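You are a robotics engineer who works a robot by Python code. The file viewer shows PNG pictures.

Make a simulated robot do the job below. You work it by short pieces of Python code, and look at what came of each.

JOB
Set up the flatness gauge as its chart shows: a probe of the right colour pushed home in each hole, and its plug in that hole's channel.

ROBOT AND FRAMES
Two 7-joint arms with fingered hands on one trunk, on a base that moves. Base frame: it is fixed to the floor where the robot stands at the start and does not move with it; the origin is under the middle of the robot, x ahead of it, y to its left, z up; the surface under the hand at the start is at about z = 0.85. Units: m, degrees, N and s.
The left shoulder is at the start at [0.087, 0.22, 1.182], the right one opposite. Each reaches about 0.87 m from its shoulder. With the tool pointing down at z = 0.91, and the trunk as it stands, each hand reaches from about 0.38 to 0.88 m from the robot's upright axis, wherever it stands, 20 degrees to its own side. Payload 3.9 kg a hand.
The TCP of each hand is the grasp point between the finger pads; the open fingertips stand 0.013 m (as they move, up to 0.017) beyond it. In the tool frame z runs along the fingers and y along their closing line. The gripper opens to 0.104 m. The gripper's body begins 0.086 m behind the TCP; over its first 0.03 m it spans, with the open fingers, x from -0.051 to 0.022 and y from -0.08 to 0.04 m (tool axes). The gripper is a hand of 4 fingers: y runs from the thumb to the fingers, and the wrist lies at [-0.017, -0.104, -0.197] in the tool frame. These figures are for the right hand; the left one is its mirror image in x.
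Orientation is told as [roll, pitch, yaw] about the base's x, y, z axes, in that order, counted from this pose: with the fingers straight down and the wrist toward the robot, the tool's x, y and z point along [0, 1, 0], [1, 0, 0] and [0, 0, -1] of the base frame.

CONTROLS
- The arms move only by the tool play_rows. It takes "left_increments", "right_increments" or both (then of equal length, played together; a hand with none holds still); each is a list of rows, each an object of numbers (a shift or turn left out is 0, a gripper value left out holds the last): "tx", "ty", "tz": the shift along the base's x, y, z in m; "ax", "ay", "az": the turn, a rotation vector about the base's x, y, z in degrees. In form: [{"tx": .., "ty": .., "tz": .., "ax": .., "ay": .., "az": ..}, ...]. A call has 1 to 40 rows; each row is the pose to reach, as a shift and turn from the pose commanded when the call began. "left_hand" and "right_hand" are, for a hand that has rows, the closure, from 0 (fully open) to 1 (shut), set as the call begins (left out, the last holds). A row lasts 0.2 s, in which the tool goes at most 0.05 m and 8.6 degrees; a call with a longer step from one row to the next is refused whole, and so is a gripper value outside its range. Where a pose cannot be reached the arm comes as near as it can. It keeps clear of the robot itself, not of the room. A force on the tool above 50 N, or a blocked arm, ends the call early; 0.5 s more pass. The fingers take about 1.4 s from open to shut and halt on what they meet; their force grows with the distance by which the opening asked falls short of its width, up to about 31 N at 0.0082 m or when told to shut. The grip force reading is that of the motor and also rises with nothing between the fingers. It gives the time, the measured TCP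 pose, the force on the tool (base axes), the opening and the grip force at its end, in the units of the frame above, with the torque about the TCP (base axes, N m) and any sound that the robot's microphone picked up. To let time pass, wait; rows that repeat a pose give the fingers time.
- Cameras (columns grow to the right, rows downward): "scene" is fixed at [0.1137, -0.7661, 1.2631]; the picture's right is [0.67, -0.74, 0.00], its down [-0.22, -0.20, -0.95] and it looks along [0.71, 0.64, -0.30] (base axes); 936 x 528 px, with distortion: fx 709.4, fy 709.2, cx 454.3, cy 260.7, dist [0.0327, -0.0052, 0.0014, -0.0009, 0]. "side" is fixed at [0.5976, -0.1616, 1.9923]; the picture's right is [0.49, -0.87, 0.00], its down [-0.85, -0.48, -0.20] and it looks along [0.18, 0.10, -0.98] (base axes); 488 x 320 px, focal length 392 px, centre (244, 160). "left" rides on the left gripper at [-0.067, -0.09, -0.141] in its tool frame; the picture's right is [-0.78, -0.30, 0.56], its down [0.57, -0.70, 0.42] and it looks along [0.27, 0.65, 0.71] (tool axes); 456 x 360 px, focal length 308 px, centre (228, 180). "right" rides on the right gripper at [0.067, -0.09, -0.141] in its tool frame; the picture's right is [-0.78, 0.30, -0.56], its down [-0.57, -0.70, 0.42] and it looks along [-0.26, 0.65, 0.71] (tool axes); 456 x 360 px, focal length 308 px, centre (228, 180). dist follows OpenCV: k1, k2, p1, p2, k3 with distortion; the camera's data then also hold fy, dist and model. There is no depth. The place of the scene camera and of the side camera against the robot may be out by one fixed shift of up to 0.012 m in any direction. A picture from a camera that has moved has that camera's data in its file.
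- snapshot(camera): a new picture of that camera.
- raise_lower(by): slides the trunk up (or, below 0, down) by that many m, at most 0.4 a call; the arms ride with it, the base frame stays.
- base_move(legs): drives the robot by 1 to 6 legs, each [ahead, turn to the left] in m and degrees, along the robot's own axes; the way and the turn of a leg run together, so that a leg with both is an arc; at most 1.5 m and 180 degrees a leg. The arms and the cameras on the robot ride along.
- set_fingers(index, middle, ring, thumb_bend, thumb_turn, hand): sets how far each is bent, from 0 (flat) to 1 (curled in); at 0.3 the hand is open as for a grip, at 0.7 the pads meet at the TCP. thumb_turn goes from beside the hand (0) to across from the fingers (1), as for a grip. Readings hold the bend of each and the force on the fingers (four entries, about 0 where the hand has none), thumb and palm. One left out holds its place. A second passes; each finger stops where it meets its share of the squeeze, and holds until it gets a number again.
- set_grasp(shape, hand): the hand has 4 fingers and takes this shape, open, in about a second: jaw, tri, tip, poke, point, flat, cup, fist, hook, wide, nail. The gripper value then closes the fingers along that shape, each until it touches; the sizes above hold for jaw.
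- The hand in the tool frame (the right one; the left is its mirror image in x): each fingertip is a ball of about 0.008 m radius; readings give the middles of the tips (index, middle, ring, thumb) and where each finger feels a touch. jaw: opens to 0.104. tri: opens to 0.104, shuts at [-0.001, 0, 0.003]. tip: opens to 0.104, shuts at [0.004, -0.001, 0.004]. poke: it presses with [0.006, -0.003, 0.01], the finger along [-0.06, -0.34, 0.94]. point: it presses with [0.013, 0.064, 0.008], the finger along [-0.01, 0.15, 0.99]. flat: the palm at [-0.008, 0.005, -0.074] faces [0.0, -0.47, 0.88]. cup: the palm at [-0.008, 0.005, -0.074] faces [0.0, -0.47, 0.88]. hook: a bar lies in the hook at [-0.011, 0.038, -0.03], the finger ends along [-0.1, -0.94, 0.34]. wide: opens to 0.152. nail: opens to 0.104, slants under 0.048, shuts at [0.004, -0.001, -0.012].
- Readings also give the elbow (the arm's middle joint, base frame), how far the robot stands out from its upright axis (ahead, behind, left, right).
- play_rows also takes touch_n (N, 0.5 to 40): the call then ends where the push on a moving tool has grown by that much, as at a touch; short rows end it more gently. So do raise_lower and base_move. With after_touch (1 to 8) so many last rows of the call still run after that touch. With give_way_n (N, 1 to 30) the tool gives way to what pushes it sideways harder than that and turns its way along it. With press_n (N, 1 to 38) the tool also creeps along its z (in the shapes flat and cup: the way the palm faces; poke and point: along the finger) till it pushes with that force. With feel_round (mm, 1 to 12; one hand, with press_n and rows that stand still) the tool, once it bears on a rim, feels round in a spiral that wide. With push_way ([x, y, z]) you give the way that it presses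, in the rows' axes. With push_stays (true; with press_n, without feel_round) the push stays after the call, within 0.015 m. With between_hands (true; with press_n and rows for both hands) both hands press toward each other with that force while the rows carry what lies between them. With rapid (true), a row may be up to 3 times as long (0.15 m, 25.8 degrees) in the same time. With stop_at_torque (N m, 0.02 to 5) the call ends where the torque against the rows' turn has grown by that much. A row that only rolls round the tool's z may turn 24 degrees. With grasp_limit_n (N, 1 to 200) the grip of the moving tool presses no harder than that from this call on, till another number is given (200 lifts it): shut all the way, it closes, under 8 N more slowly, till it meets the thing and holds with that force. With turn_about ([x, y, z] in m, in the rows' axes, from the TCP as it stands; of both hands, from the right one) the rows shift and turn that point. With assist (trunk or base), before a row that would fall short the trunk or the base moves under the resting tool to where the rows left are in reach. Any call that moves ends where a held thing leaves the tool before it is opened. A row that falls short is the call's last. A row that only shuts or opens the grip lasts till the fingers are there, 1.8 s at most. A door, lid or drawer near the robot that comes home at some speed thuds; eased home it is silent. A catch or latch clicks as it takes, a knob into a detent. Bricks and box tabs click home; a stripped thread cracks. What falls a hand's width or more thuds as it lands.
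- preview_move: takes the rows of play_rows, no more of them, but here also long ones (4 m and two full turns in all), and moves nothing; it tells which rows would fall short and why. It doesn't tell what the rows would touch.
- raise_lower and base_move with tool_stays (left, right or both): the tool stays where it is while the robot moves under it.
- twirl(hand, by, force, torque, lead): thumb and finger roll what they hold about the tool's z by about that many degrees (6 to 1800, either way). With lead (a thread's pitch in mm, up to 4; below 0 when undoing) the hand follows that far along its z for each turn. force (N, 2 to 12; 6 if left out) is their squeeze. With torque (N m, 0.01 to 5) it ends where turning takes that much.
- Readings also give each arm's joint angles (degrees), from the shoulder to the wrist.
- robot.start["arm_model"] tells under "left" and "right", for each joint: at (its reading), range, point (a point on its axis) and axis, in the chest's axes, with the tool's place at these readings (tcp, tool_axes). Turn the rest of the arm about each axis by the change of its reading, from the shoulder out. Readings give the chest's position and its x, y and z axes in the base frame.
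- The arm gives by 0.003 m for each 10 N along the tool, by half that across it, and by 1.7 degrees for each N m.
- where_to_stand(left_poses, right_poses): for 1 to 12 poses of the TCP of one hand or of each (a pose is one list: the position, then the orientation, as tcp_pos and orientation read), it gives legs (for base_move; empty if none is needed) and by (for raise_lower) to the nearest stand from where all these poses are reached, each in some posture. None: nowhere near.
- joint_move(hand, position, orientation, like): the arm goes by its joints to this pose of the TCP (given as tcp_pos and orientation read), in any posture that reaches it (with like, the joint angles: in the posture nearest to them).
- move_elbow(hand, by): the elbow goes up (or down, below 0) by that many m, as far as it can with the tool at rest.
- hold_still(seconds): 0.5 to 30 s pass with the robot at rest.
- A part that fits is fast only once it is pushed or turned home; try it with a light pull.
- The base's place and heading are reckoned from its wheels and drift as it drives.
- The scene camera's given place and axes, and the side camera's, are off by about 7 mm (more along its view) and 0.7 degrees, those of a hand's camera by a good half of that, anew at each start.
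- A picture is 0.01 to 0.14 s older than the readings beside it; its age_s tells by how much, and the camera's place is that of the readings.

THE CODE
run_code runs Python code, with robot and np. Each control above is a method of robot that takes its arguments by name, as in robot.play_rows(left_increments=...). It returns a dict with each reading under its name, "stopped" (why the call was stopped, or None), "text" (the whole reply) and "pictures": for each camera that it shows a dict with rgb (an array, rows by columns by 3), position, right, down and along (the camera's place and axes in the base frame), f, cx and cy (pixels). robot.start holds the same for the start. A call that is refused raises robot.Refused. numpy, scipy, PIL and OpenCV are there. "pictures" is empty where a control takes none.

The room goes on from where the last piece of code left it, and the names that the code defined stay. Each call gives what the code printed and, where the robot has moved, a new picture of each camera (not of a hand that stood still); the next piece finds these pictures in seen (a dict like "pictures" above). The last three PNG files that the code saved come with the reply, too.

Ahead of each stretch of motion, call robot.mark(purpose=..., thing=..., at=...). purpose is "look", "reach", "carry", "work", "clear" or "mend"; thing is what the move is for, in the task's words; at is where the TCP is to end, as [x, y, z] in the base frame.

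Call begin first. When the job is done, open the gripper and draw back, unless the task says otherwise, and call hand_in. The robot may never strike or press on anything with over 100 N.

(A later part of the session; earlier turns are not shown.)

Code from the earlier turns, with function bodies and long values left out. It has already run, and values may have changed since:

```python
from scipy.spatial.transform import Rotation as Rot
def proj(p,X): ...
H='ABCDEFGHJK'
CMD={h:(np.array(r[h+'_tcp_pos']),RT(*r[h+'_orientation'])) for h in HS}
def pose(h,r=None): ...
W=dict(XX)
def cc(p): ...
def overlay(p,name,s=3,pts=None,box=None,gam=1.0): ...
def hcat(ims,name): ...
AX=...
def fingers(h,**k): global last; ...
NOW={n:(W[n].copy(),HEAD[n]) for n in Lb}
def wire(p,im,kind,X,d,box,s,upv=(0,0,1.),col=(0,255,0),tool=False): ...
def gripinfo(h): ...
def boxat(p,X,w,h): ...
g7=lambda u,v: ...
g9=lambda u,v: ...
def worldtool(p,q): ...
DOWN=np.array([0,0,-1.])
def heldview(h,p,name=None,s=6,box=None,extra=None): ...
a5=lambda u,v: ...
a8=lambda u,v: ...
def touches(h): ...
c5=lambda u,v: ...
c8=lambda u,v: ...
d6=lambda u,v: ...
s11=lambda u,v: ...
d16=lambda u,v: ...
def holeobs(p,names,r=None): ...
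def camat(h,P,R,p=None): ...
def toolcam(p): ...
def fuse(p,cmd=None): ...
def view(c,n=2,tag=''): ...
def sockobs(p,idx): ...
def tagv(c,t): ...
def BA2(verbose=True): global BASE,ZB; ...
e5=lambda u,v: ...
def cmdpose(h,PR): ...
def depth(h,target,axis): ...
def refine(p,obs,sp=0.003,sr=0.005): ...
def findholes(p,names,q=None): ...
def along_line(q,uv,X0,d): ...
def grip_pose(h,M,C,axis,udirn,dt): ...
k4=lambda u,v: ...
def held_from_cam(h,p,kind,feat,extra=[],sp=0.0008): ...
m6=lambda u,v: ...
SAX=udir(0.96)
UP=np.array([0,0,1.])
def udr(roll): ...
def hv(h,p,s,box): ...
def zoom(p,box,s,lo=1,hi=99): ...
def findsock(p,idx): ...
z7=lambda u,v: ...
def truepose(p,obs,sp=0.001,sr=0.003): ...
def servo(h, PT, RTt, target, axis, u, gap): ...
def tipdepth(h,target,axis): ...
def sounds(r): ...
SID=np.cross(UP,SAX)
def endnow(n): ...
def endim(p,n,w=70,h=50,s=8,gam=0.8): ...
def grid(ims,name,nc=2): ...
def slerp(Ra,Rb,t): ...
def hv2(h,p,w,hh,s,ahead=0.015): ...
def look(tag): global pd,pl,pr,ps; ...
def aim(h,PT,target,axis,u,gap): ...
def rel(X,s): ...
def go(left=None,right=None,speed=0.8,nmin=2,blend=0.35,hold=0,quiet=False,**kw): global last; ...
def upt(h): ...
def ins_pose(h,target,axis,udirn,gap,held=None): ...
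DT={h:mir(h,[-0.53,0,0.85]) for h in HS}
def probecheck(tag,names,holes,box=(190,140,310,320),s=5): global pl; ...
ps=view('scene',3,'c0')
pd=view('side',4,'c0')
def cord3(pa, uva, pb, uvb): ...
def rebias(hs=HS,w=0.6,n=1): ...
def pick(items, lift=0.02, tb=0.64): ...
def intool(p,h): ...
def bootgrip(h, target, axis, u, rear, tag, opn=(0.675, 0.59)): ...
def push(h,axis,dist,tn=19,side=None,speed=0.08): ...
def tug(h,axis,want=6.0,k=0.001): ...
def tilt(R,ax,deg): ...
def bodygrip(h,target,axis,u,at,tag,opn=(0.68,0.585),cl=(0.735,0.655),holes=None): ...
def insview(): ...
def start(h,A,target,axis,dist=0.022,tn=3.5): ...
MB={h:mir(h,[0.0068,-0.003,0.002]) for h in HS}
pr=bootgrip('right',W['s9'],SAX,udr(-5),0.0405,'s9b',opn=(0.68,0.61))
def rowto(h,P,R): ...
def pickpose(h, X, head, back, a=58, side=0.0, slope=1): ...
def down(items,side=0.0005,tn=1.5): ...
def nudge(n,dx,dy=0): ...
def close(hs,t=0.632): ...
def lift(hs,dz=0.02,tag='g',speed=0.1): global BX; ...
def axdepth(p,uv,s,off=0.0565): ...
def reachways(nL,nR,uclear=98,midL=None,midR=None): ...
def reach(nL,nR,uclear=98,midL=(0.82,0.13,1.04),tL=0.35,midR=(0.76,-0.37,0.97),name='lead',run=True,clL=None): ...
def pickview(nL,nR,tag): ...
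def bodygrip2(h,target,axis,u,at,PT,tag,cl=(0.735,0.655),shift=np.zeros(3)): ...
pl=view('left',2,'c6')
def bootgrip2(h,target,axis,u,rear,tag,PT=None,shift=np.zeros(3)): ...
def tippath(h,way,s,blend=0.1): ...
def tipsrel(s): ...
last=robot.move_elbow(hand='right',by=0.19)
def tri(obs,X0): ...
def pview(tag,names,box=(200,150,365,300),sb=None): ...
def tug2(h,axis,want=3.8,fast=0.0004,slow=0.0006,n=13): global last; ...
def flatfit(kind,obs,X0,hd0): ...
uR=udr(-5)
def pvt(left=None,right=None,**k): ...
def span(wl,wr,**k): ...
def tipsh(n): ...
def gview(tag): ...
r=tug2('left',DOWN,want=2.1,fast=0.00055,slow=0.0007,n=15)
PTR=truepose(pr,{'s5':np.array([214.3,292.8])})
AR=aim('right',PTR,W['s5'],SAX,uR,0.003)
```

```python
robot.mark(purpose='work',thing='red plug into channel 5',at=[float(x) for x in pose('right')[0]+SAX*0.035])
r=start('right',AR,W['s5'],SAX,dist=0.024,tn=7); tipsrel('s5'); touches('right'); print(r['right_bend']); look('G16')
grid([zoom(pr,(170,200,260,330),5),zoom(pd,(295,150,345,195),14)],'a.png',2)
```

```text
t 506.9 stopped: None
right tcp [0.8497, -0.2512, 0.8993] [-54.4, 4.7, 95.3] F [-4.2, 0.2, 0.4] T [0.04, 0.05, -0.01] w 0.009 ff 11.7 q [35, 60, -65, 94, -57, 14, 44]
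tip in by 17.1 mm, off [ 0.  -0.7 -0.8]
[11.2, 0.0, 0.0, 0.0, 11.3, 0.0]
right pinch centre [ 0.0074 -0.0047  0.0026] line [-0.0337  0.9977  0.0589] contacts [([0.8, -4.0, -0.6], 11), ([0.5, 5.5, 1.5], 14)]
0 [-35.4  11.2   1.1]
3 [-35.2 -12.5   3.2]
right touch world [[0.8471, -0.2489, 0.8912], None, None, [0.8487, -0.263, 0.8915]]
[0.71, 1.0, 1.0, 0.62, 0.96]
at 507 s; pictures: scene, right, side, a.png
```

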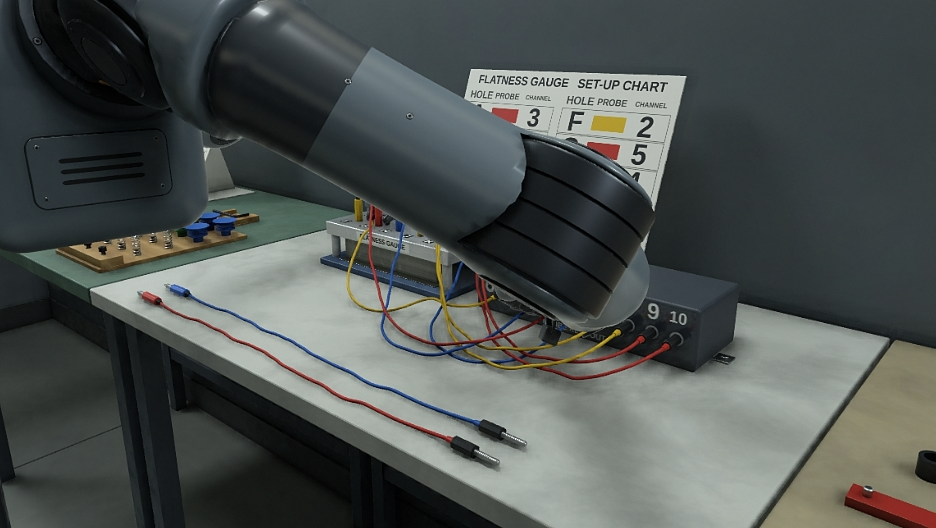

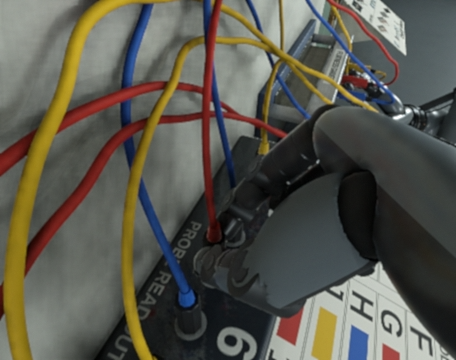

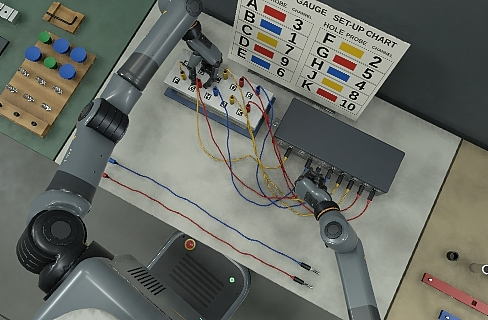

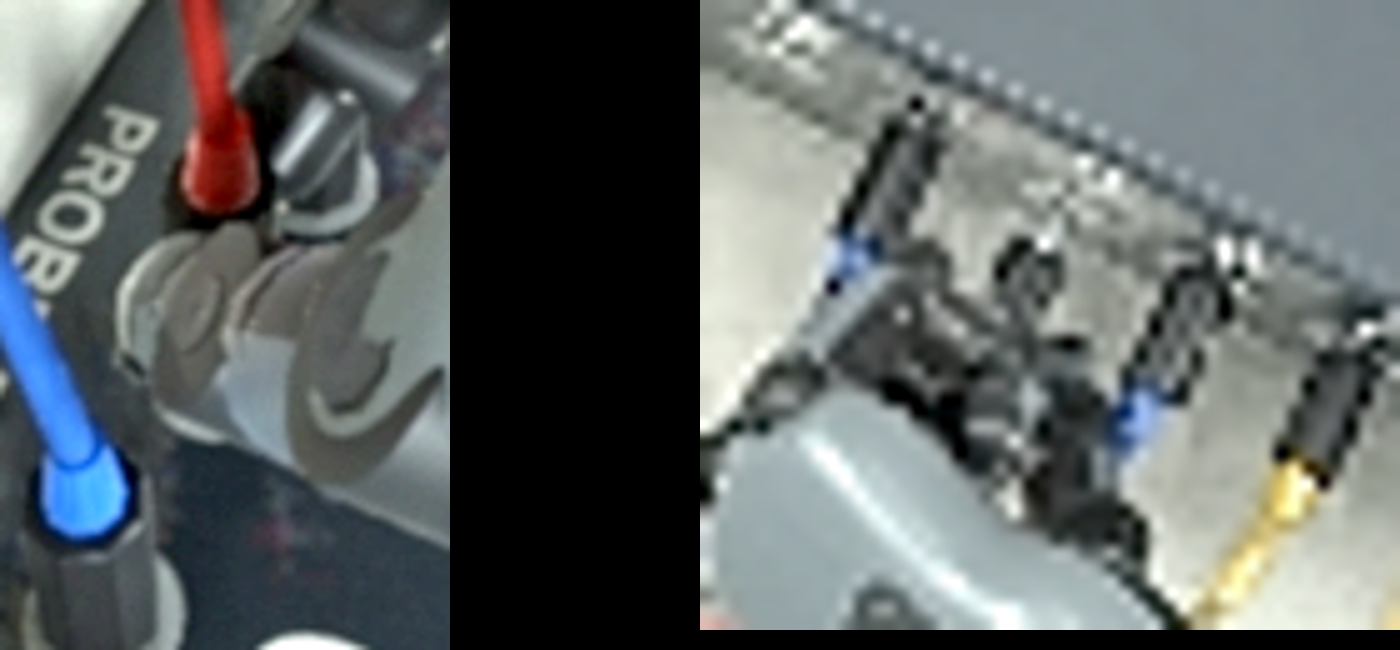

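```python
import inspect
print(last['right_bend'],last['right_finger_force'],last['right_wrist_force']); tipsrel('s5')
```

```text
[0.71, 1.0, 1.0, 0.62, 0.96] 11.7 [-4.2, 0.2, 0.4]
0 [-35.4  11.2   1.1]
3 [-35.2 -12.5   3.2]
at 507 s; pictures: none, as the robot has not moved
```

```python
robot.mark(purpose='work',thing='red plug into channel 5',at=[float(x) for x in CMD['right'][0]])
r=fingers('right',index=0.695,thumb_bend=0.60,thumb_turn=0.95); tipsrel('s5'); print(r['right_finger forces'])
rebias(('right',))
look('r5o'); 
box=boxat(pr,W['s5']-SAX*0.025,90,90); im=overlay(pr,None,6,pts={k:v for k,v in W.items() if k[0]=='s'},box=box,gam=0.7); wire(pr,im,'plug',W['s5']-SAX*(0.0565-0.017-AX['plug'].get('boot',0)*-1) if False else W['s5'],SAX,box,6,upv=(0,0,1)) if False else None
b2=boxat(ps,W['s5']-SAX*0.025,60,60); b3=boxat(pd,W['s5']-SAX*0.025,40,40)
hcat([im,zoom(ps,b2,9),zoom(pd,b3,13)],'a.png'); print(box,b2,b3, AX)
```

```text
right w 0.0149 ff 0.6 bend [0.69, 1.0, 1.0, 0.61, 0.96] F [0.7, 0.0, -1.1] stopped None
right index [ 0.8516 -0.242   0.8898] thumb [ 0.8539 -0.2725  0.8944] tool [0.0078 0.0096 0.0042] [ 0.0065 -0.0212  0.0026] forces [0.3, 0.0, 0.0, 0.0, 0.1, 0.0] {'right_touch': [[0.0096, 0.0023, 0.0039], None, None, None]}
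0 [-31.5  13.9  -0.2]
3 [-29.7 -16.6   4.4]
[0.3, 0.0, 0.0, 0.0, 0.1, 0.0]
right err-bias [-0.2  1.  -0.5]
(168, 204, 258, 294) (523, 282, 583, 342) (297, 152, 337, 192) {'probe': {'rear': -0.02, 'front': 0.02, 'tip': 0.047, 'boot': -0.03}, 'plug': {'rear': -0.014, 'front': 0.014, 'tip': 0.0425, 'boot': -0.024}}
at 508 s; pictures: scene, right, side, a.png
```

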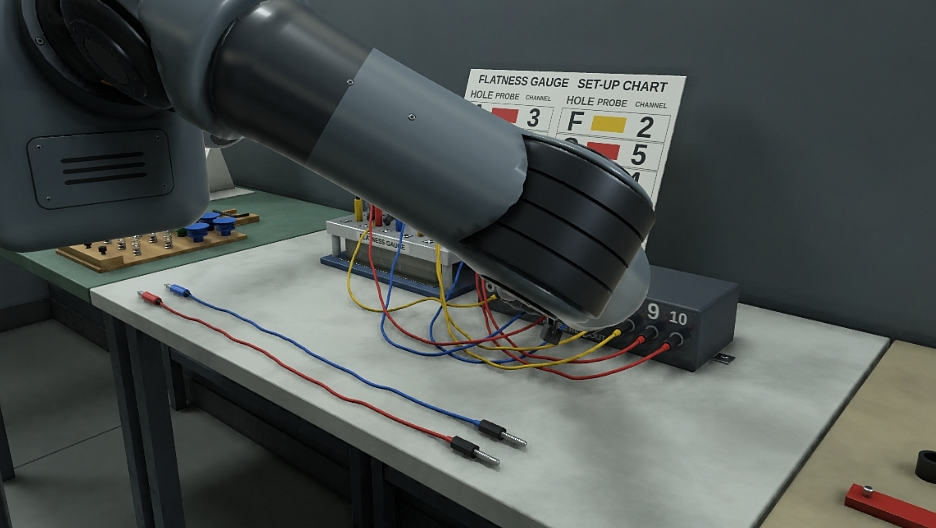

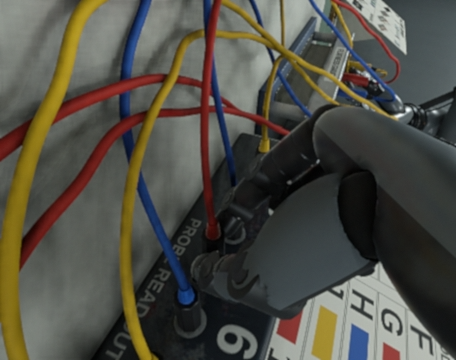

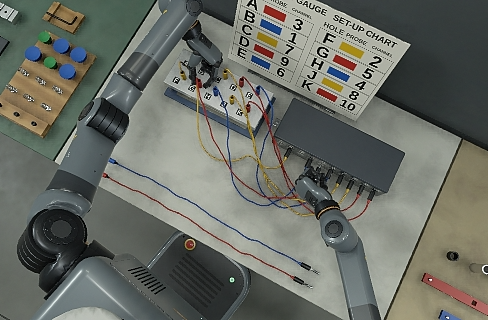

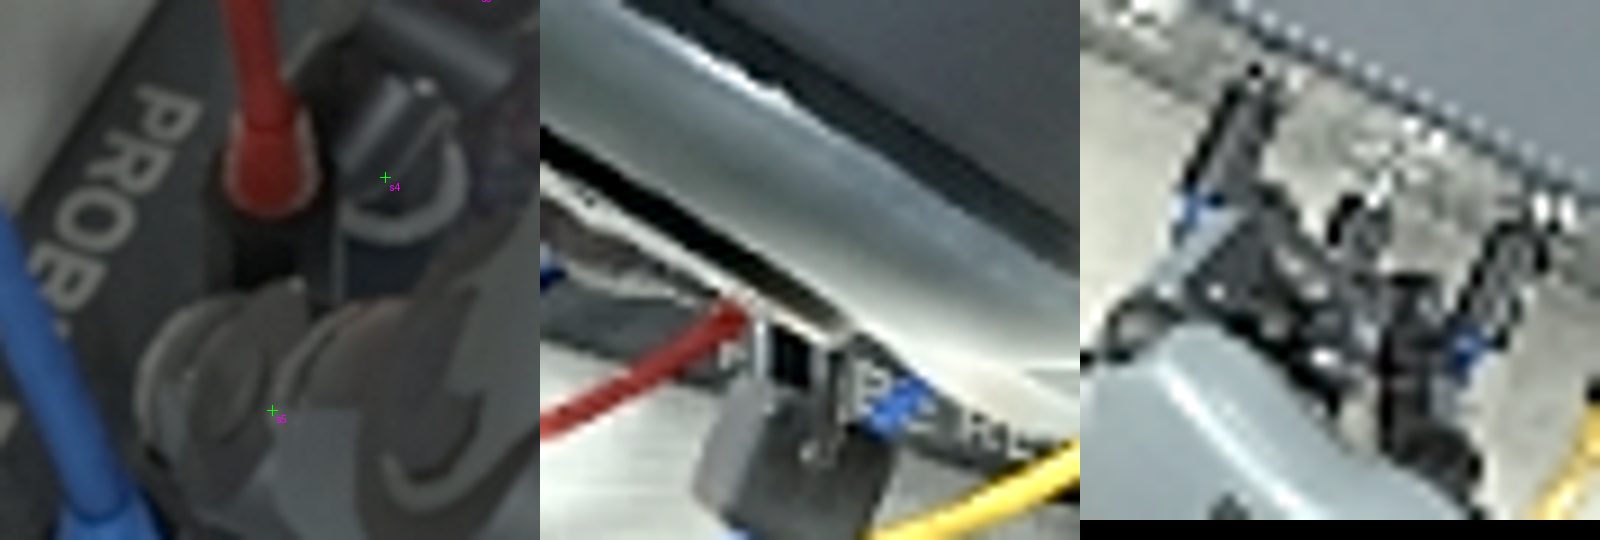

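```python
print(axdepth(pr,(168+270/6,204+165/6),'s5'))
Pb,Rb=grip_pose('right',MB['right'],W['s5']-SAX*(0.0565-0.017+0.008),SAX,uR,DT['right'])
print('move',np.round(1000*(Pb-CMD['right'][0]),1),np.round(np.degrees(Rot.from_matrix(Rb@CMD['right'][1].T).as_rotvec()),1))
tippath('right',[(Pb,Rb)],'s5'); print(MB,DT)
```

```text
(np.float64(14.6), np.float64(1.2))
move [-16.   -1.5  -3. ] [-0.2 -1.7 -4.8]
[[-31.2, 13.5, -0.0], [-29.2, -16.9, 4.5]]
[[-32.4, 13.4, -0.3], [-30.6, -17.0, 4.2]]
[[-33.7, 13.3, -0.5], [-32.1, -17.1, 4.0]]
[[-34.9, 13.3, -0.8], [-33.6, -17.3, 3.7]]
[[-36.2, 13.2, -1.0], [-35.0, -17.4, 3.5]]
[[-37.4, 13.1, -1.3], [-36.5, -17.5, 3.3]]
[[-38.7, 13.0, -1.6], [-38.0, -17.6, 3.0]]
[[-39.9, 12.9, -1.8], [-39.5, -17.7, 2.8]]
[[-41.2, 12.8, -2.1], [-40.9, -17.8, 2.5]]
[[-42.4, 12.7, -2.3], [-42.4, -17.9, 2.3]]
[[-43.7, 12.6, -2.6], [-43.9, -17.9, 2.0]]
[[-44.9, 12.5, -2.8], [-45.4, -18.0, 1.8]]
[[-46.2, 12.4, -3.1], [-46.8, -18.1, 1.5]]
[[-46.2, 12.4, -3.1], [-46.8, -18.1, 1.5]]
{'left': array([-0.0068, -0.003 ,  0.002 ]), 'right': array([ 0.0068, -0.003 ,  0.002 ])} {'left': array([0.53, 0.  , 0.85]), 'right': array([-0.53,  0.  ,  0.85])}
at 508 s; pictures: none, as the robot has not moved
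```

```python
h='right'; rear=0.0565-0.0155
Pb,Rb=grip_pose(h,MB[h],W['s5']-SAX*(rear+0.008)+SID*0.0003,SAX,uR,DT[h])
P0,R0=CMD[h]
way=[(P0-SAX*0.004+SID*0.0012-UP*0.0007,slerp(R0,Rb,0.25)),(P0-SAX*0.011+SID*0.0006-UP*0.002,slerp(R0,Rb,0.65)),(Pb,Rb)]
robot.mark(purpose='work',thing='red plug into channel 5',at=[float(x) for x in Pb])
r=go(right=way,speed=0.35,blend=0.2); rebias((h,),0.3); print(r['right_finger forces'])
r=fingers(h,index=0.73,thumb_bend=0.69); gripinfo(h); tipsrel('s5')
pr=view(h,2,'r5b'); box=boxat(pr,W['s5']-SAX*0.035,90,90); overlay(pr,None,8,pts={k:v for k,v in W.items() if k[0]=='s'},box=box,gam=0.7).save('a.png'); print(box)
```

```text
t 509.2 stopped: None
right tcp [0.8361, -0.2518, 0.8967] [-56.4, 5.1, 90.4] F [0.1, -0.2, 0.5] T [-0.02, 0.01, 0.07] w 0.0157 ff 0.1 q [36, 63, -70, 99, -60, 3, 49]
right err-bias [-0.   0.5  0.1]
[0.0, 0.0, 0.0, 0.1, 0.1, 0.0]
right w 0.0021 ff 9.4 bend [0.72, 1.0, 1.0, 0.69, 0.98] F [0.6, -1.2, 0.4] stopped None
right index [ 0.8326 -0.2477  0.8901] thumb [ 0.8363 -0.2644  0.8902] tool [0.0068 0.0051 0.0004] [ 0.006  -0.0116  0.0041] forces [8.4, 0.0, 0.1, 0.1, 10.5, 0.0] {'right_touch': [[0.0081, -0.0001, 0.0026], None, None, [0.006, -0.0063, 0.0053]]}
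right pinch centre [ 0.0064 -0.0032  0.0023] line [ 0.0467  0.9753 -0.2161] contacts [([1.3, -5.2, 2.2], 19), ([0.0, 5.3, 1.2], 25)]
0 [-50.5   8.6   0. ]
3 [-47.1  -8.2   0.2]
(174, 210, 264, 300)
at 510 s; pictures: scene, right, side, a.png
```

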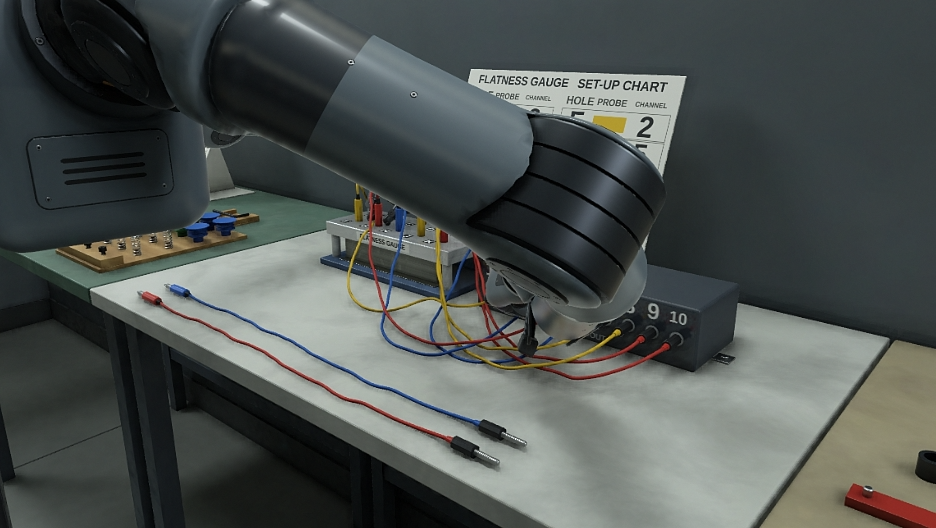

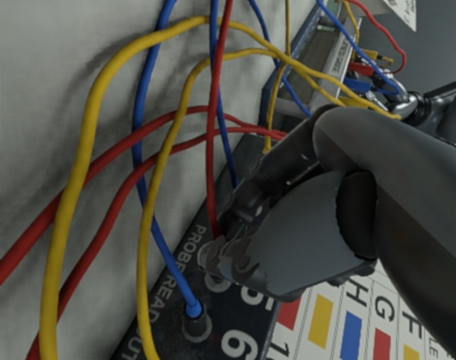

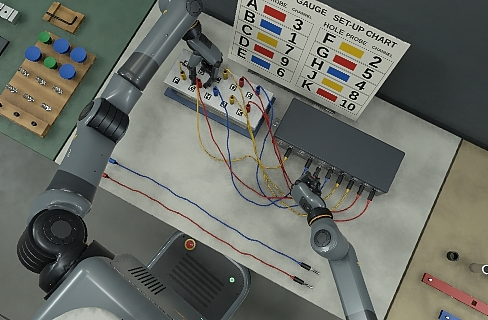

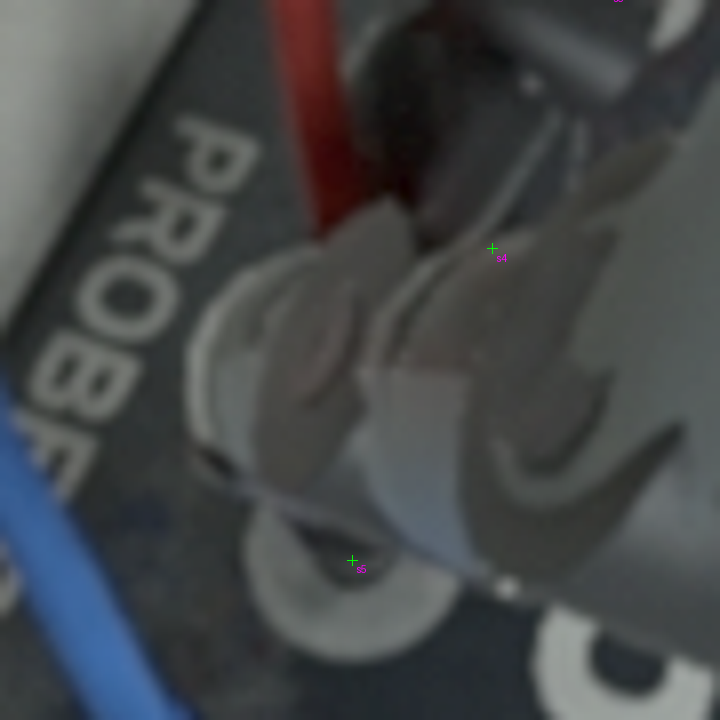

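```python
robot.mark(purpose='work',thing='red plug into channel 5',at=[float(x) for x in CMD['right'][0]+SAX*0.018])
r=push('right',SAX,0.027,tn=19); tipsrel('s5')
```

```text
t 512.7 stopped: stopped in row 9 (right hand): the force on the tool changed by as much as was asked; the commanded pose now lies on the row's line, as far along as the tool got
right tcp [0.8492, -0.2528, 0.8966] [-55.7, 4.8, 90.5] F [-6.9, -0.8, 1.9] T [0.05, 0.04, -0.18] w 0.0029 ff 11.8 q [37, 61, -70, 96, -59, 5, 49]
  | heard: snap
[9.9, 0.0, 0.0, 0.0, 14.0, 0.0] cmd [13.1 -0.7  0.3] moved [13.1 -0.6  0.2]
right pinch centre [ 0.0049 -0.005   0.0025] line [ 0.2037  0.9608 -0.188 ] contacts [([0.7, -5.0, 1.5], 20), ([0.3, 4.1, 2.4], 42)]
0 [-37.3   6.9   0.1]
3 [-32.3 -11.4   2.9]
at 513 s; pictures: scene, right, side
```

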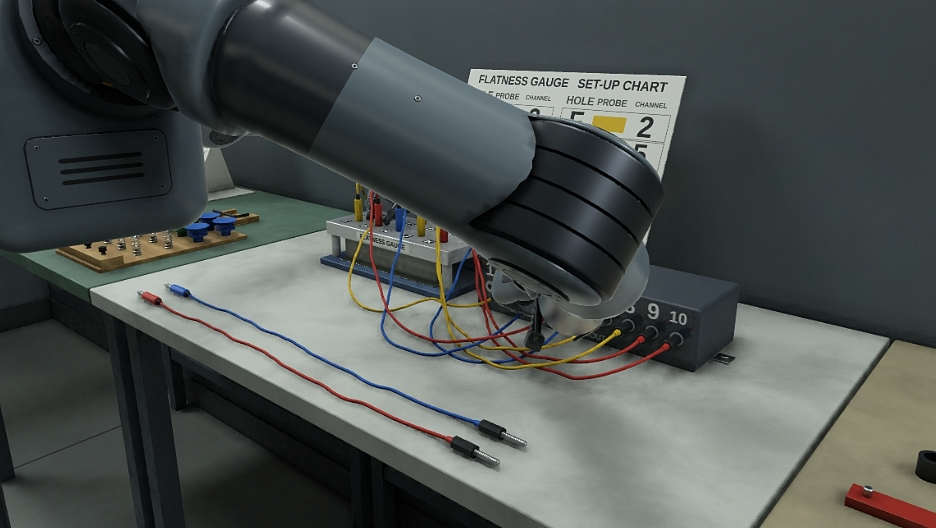

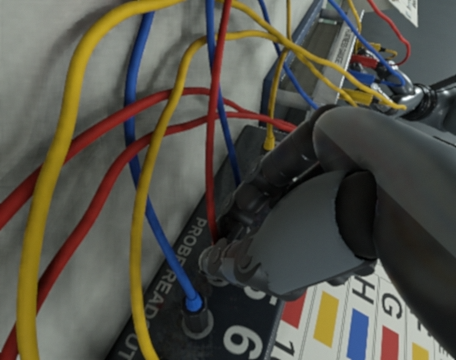

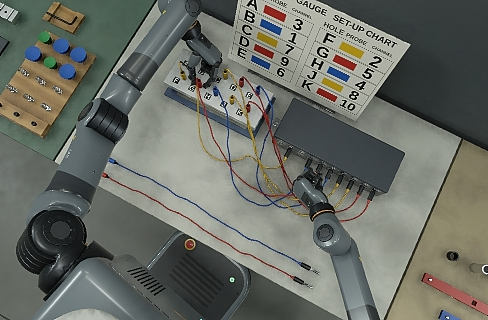

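```python
robot.mark(purpose='work',thing='red plug in channel 5, light pull',at=[float(x) for x in CMD['right'][0]-SAX*0.004])
r=tug2('right',SAX,want=2.8); tipsrel('s5')
```

```text
t 514.7 stopped: stopped in row 8 (right hand): the force on the tool changed by as much as was asked; the commanded pose now lies on the row's line, as far along as the tool got
right tcp [0.8476, -0.2519, 0.8997] [-56.0, 5.3, 90.5] F [-0.9, 0.0, 2.9] T [-0.01, -0.02, -0.01] w 0.0009 ff 5.4 q [38, 62, -72, 97, -60, 4, 50]
push was 6.9 moved [-1.6  0.9  3.1] [5.8, 0.1, 0.0, 0.1, 4.5, 0.0]
right pinch centre [ 0.0081 -0.0054  0.0024] line [-0.1972  0.9369 -0.2888] contacts [([2.8, -3.2, 2.0], 29), ([-0.8, 5.5, 0.5], 22)]
0 [-39.1   4.8   3.9]
3 [-37.4  -8.9   0.5]
at 515 s; pictures: scene, right, side
```

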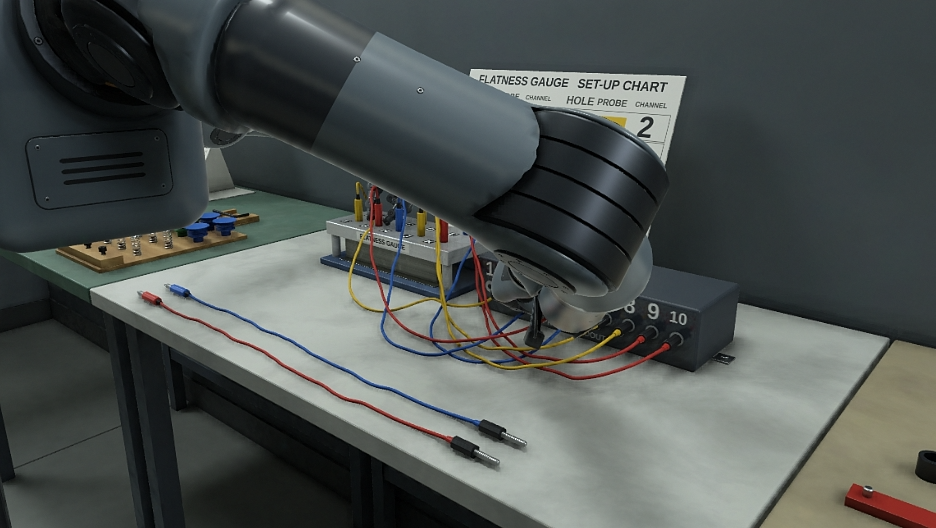

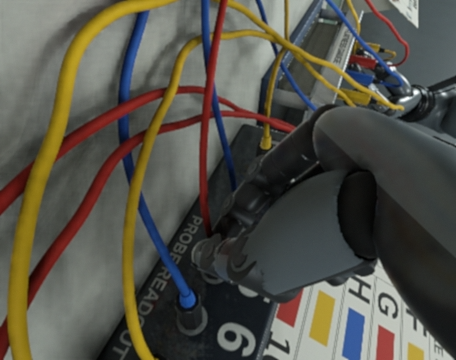

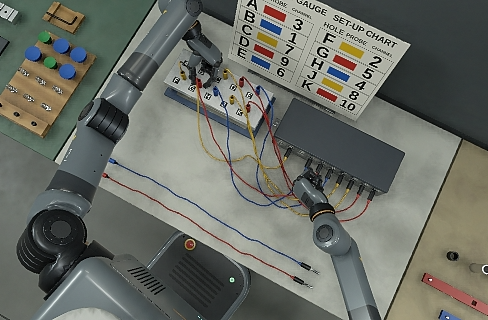

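```python
r=tug2('right',SAX,want=3.0,n=9); tipsrel('s5')
```

```text
t 516.7 stopped: stopped in row 8 (right hand): the held thing left the tool; the commanded pose is now the measured one
right tcp [0.845, -0.2524, 0.901] [-55.9, 5.3, 90.4] F [0.3, -0.6, 1.4] T [-0.01, 0.04, 0.0] w 0.0022 ff 0.6 q [39, 63, -72, 98, -60, 4, 50]
push was 0.9 moved [-2.6 -0.5  1.3] [0.0, 0.0, 0.0, 0.0, 0.7, 0.0]
right pinch centre [ 0.0069 -0.004   0.002 ] line [-0.091   0.9702 -0.2244] contacts [([2.2, 7.2, 3.4], 43)]
0 [-41.5   7.2   5.4]
3 [-39.4  -9.1   3.5]
at 517 s; pictures: scene, right, side
```

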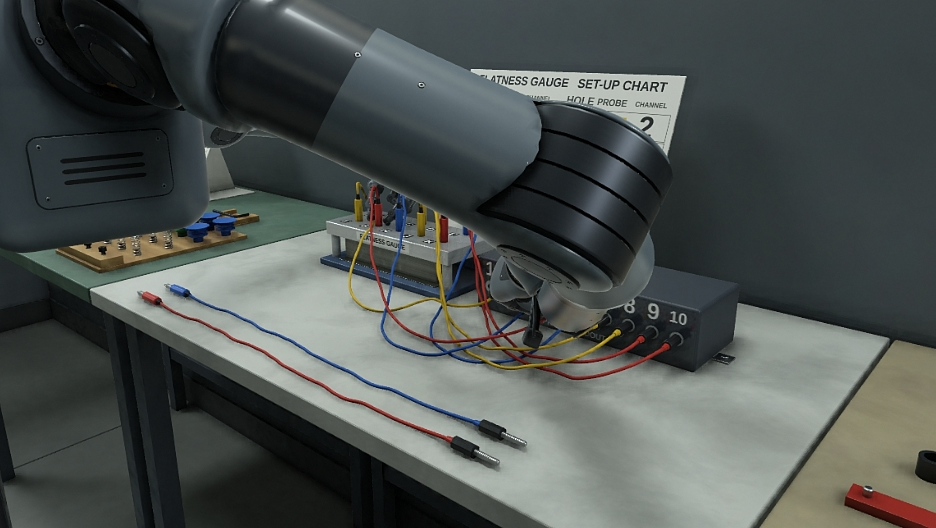

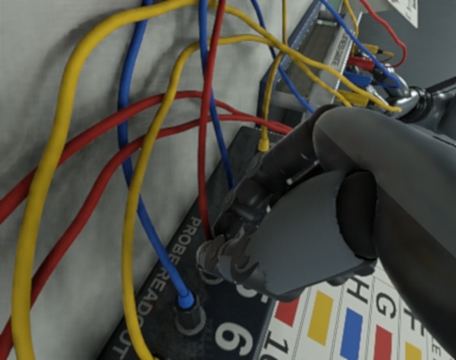

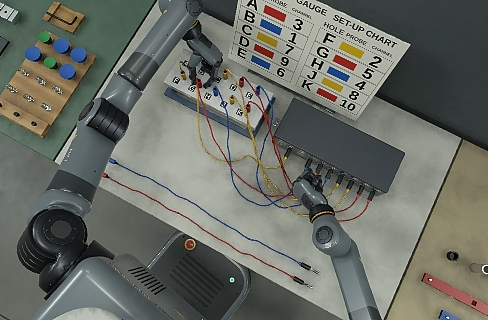

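```python
look('x8'); print(NOW['8L'],NOW['8R'],NOW['10L'],NOW['10R'])
print(CMD['left'][0],last['left_bend'],last['left_finger forces'])
hcat([zoom(pl,(130,110,370,350),3),zoom(pd,(150,20,300,170),5)],'a.png')
ok=reach('8L','8R',clL=(0.012,0.003,0.06),midL=(0.85,0.16,1.06),tL=0.3,midR=(0.775,-0.3,0.98),name='blue lead for B',run=False)
```

```text
(array([0.6013, 0.2994, 0.8566]), np.float64(91.3)) (array([ 0.611 , -0.351 ,  0.8566]), np.float64(-88.7)) (array([0.5554, 0.3008, 0.8566]), np.float64(91.3)) (array([ 0.5671, -0.352 ,  0.8567]), np.float64(-88.7))
[0.9176 0.1567 0.9496] [0.68, 1.0, 1.0, 0.61, 0.97] [0.0, 0.1, 0.0, 0.1, 0.1, 0.0]
(19, 'every row is in reach')
at 517 s; pictures: scene, side, a.png
```

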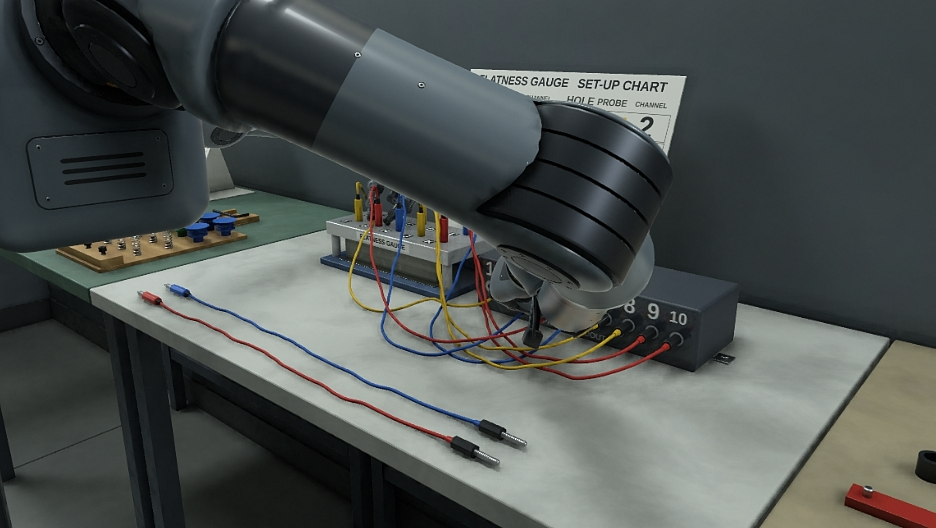

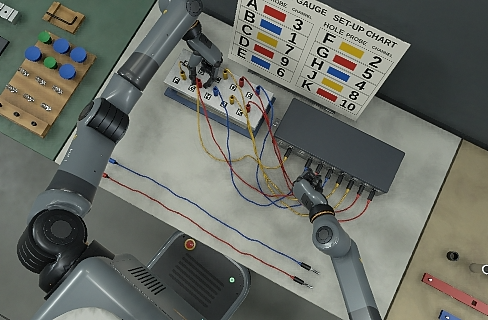

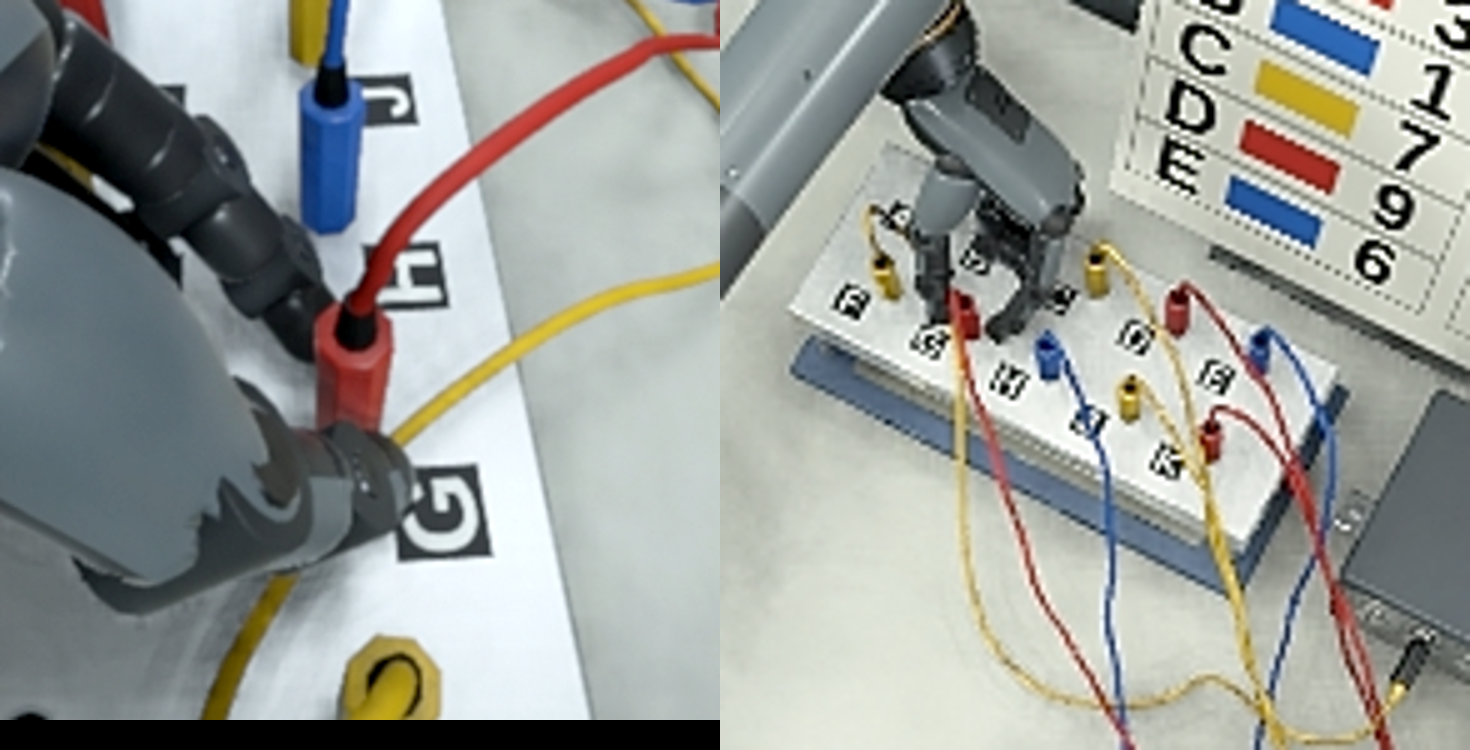

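```python
if reach('8L','8R',clL=(0.012,0.003,0.06),midL=(0.85,0.16,1.06),tL=0.3,midR=(0.775,-0.3,0.98),name='blue lead for B'): pickview('8L','8R','h8')
hcat([zoom(ps,(470,270,700,380),7)],'b.png')
```

```text
(19, 'every row is in reach')
t 522.6 stopped: None
left tcp [0.6134, 0.2907, 0.8957] [58.0, 5.9, 5.9] F [0.8, 0.2, 0.5] T [0.03, 0.01, -0.01] w 0.0176 ff 0.0 q [-42, 33, -26, 130, -51, -88, 28]
right tcp [0.6239, -0.3466, 0.8967] [-56.1, 5.1, -3.9] F [0.3, -0.2, -0.8] T [0.0, 0.03, -0.02] w 0.0 ff 0.0 q [72, 47, -125, 133, 22, -115, 92]
left w 0.015 ff 0.0 bend [0.73, 1.0, 1.0, 0.6, 0.96] F [-0.1, 0.2, -0.1] stopped None
left index [0.6146 0.2879 0.8896] thumb [0.5841 0.2877 0.8913] tool [-0.0071  0.0016 -0.0002] [-0.0067 -0.0288  0.003 ] forces [0.0, 0.0, 0.0, 0.1, 0.0, 0.1] {}
right w 0.0152 ff 0.0 bend [0.73, 1.0, 1.0, 0.6, 0.95] F [-0.5, 0.0, 0.0] stopped None
right index [ 0.6252 -0.3433  0.8914] thumb [ 0.5948 -0.3432  0.8922] tool [0.0061 0.0013 0.0002] [ 0.0066 -0.029   0.0028] forces [0.0, 0.0, 0.0, 0.1, 0.0, 0.1] {}
left err-bias [-0.7  0.1 -0.5]
right err-bias [0.7 0.1 0.5]
at 524 s; pictures: scene, right, left, side, a.png, b.png
```

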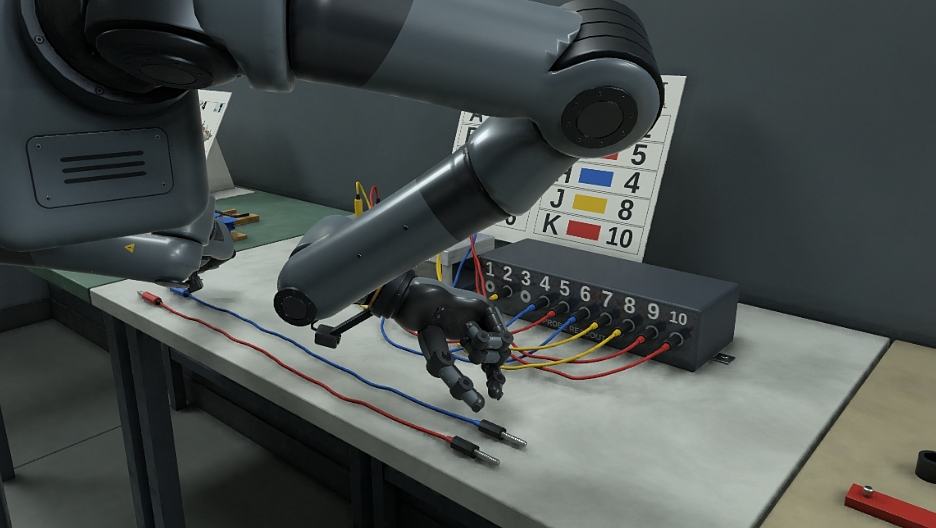

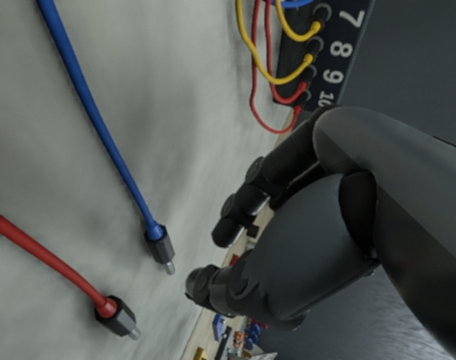

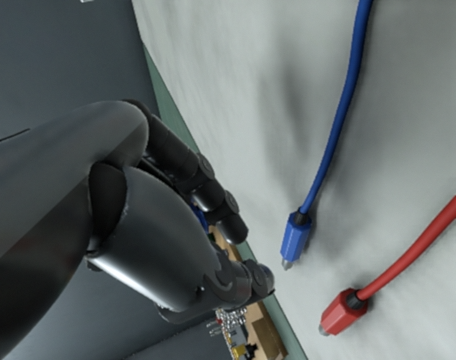

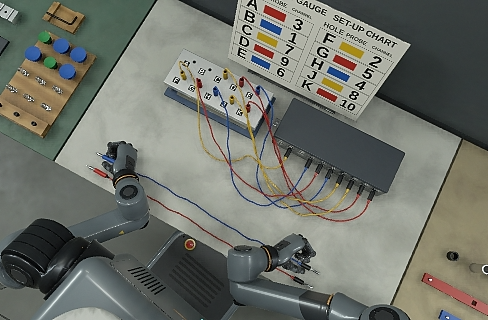

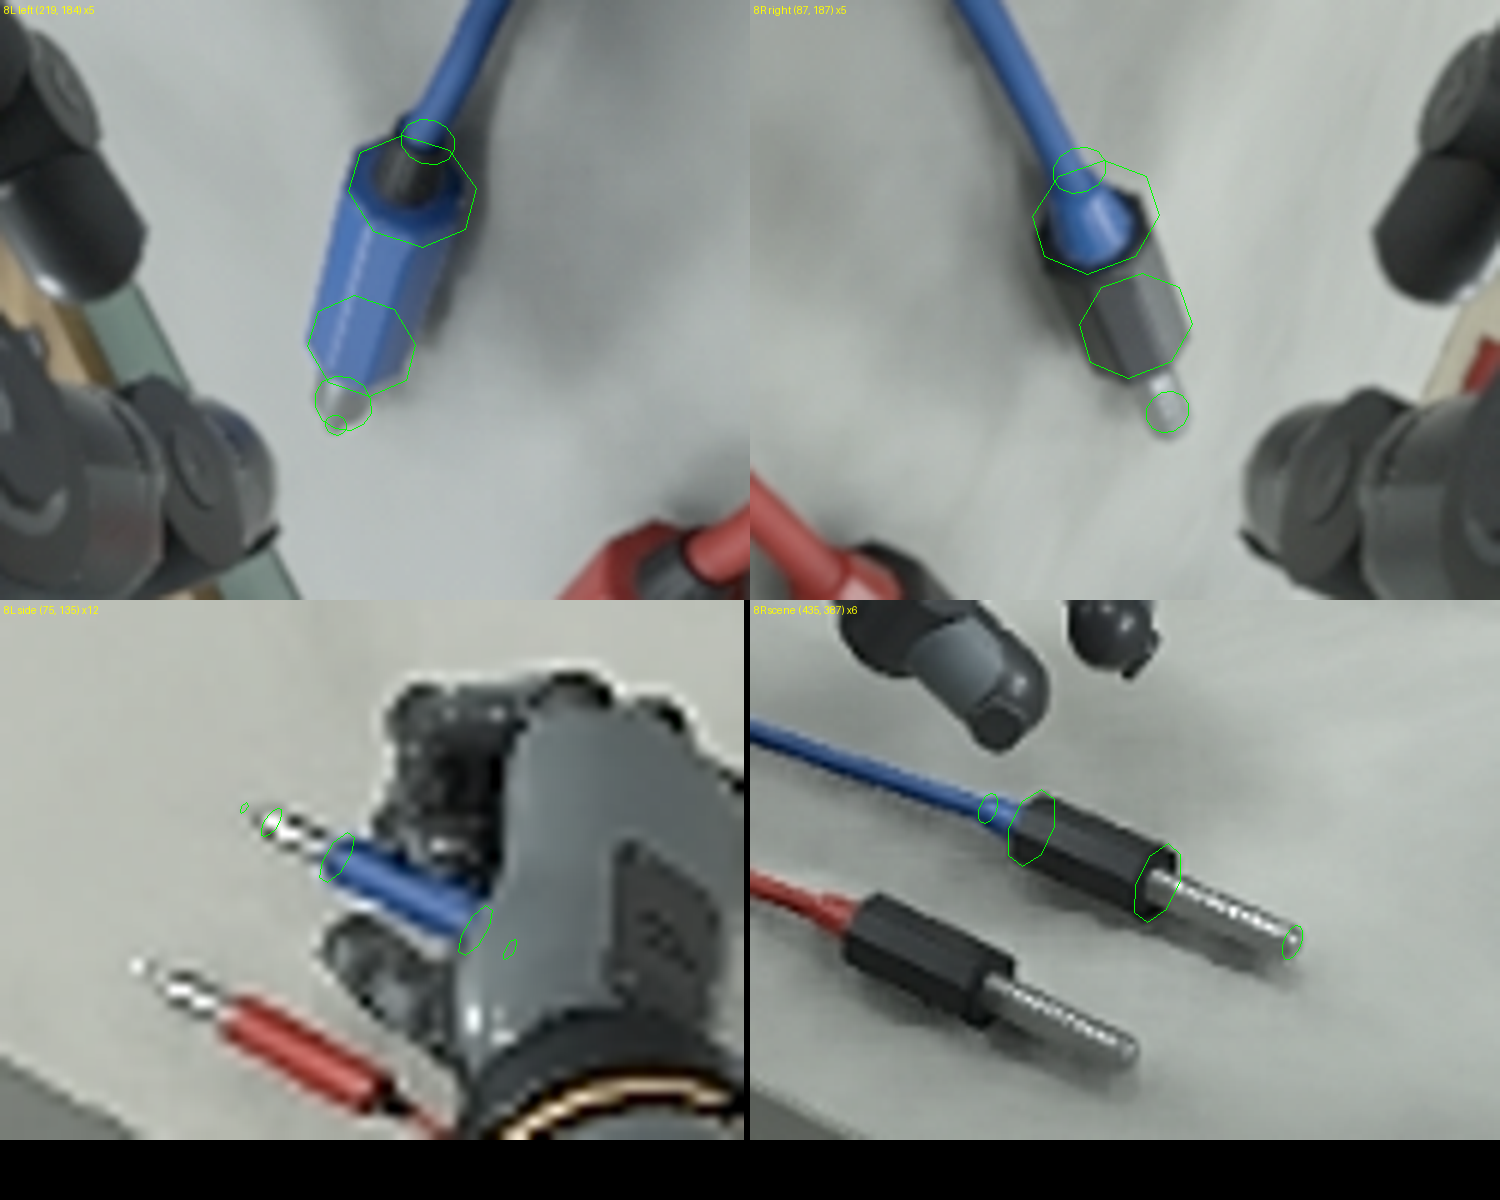

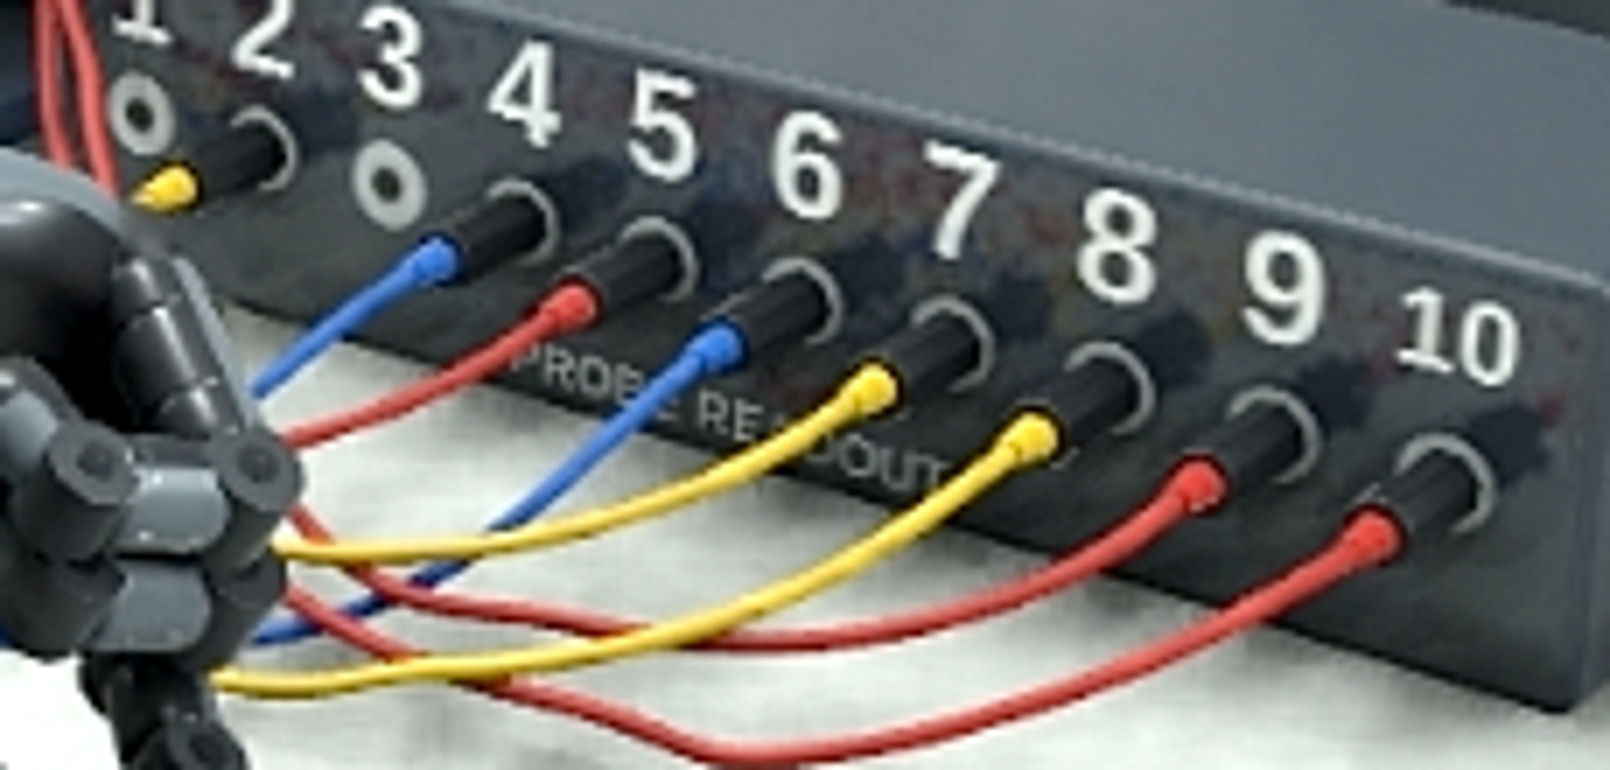

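```python
nudge('8R',-0.0006); nudge('8L',0.0003)
box=(160,35,300,200); im=overlay(pd,None,7,pts={k:W[k] for k in list(H)+['s1','s2','s3']},box=box,gam=0.8); im.save('a.png')
```

```text
at 524 s; pictures: a.png
```

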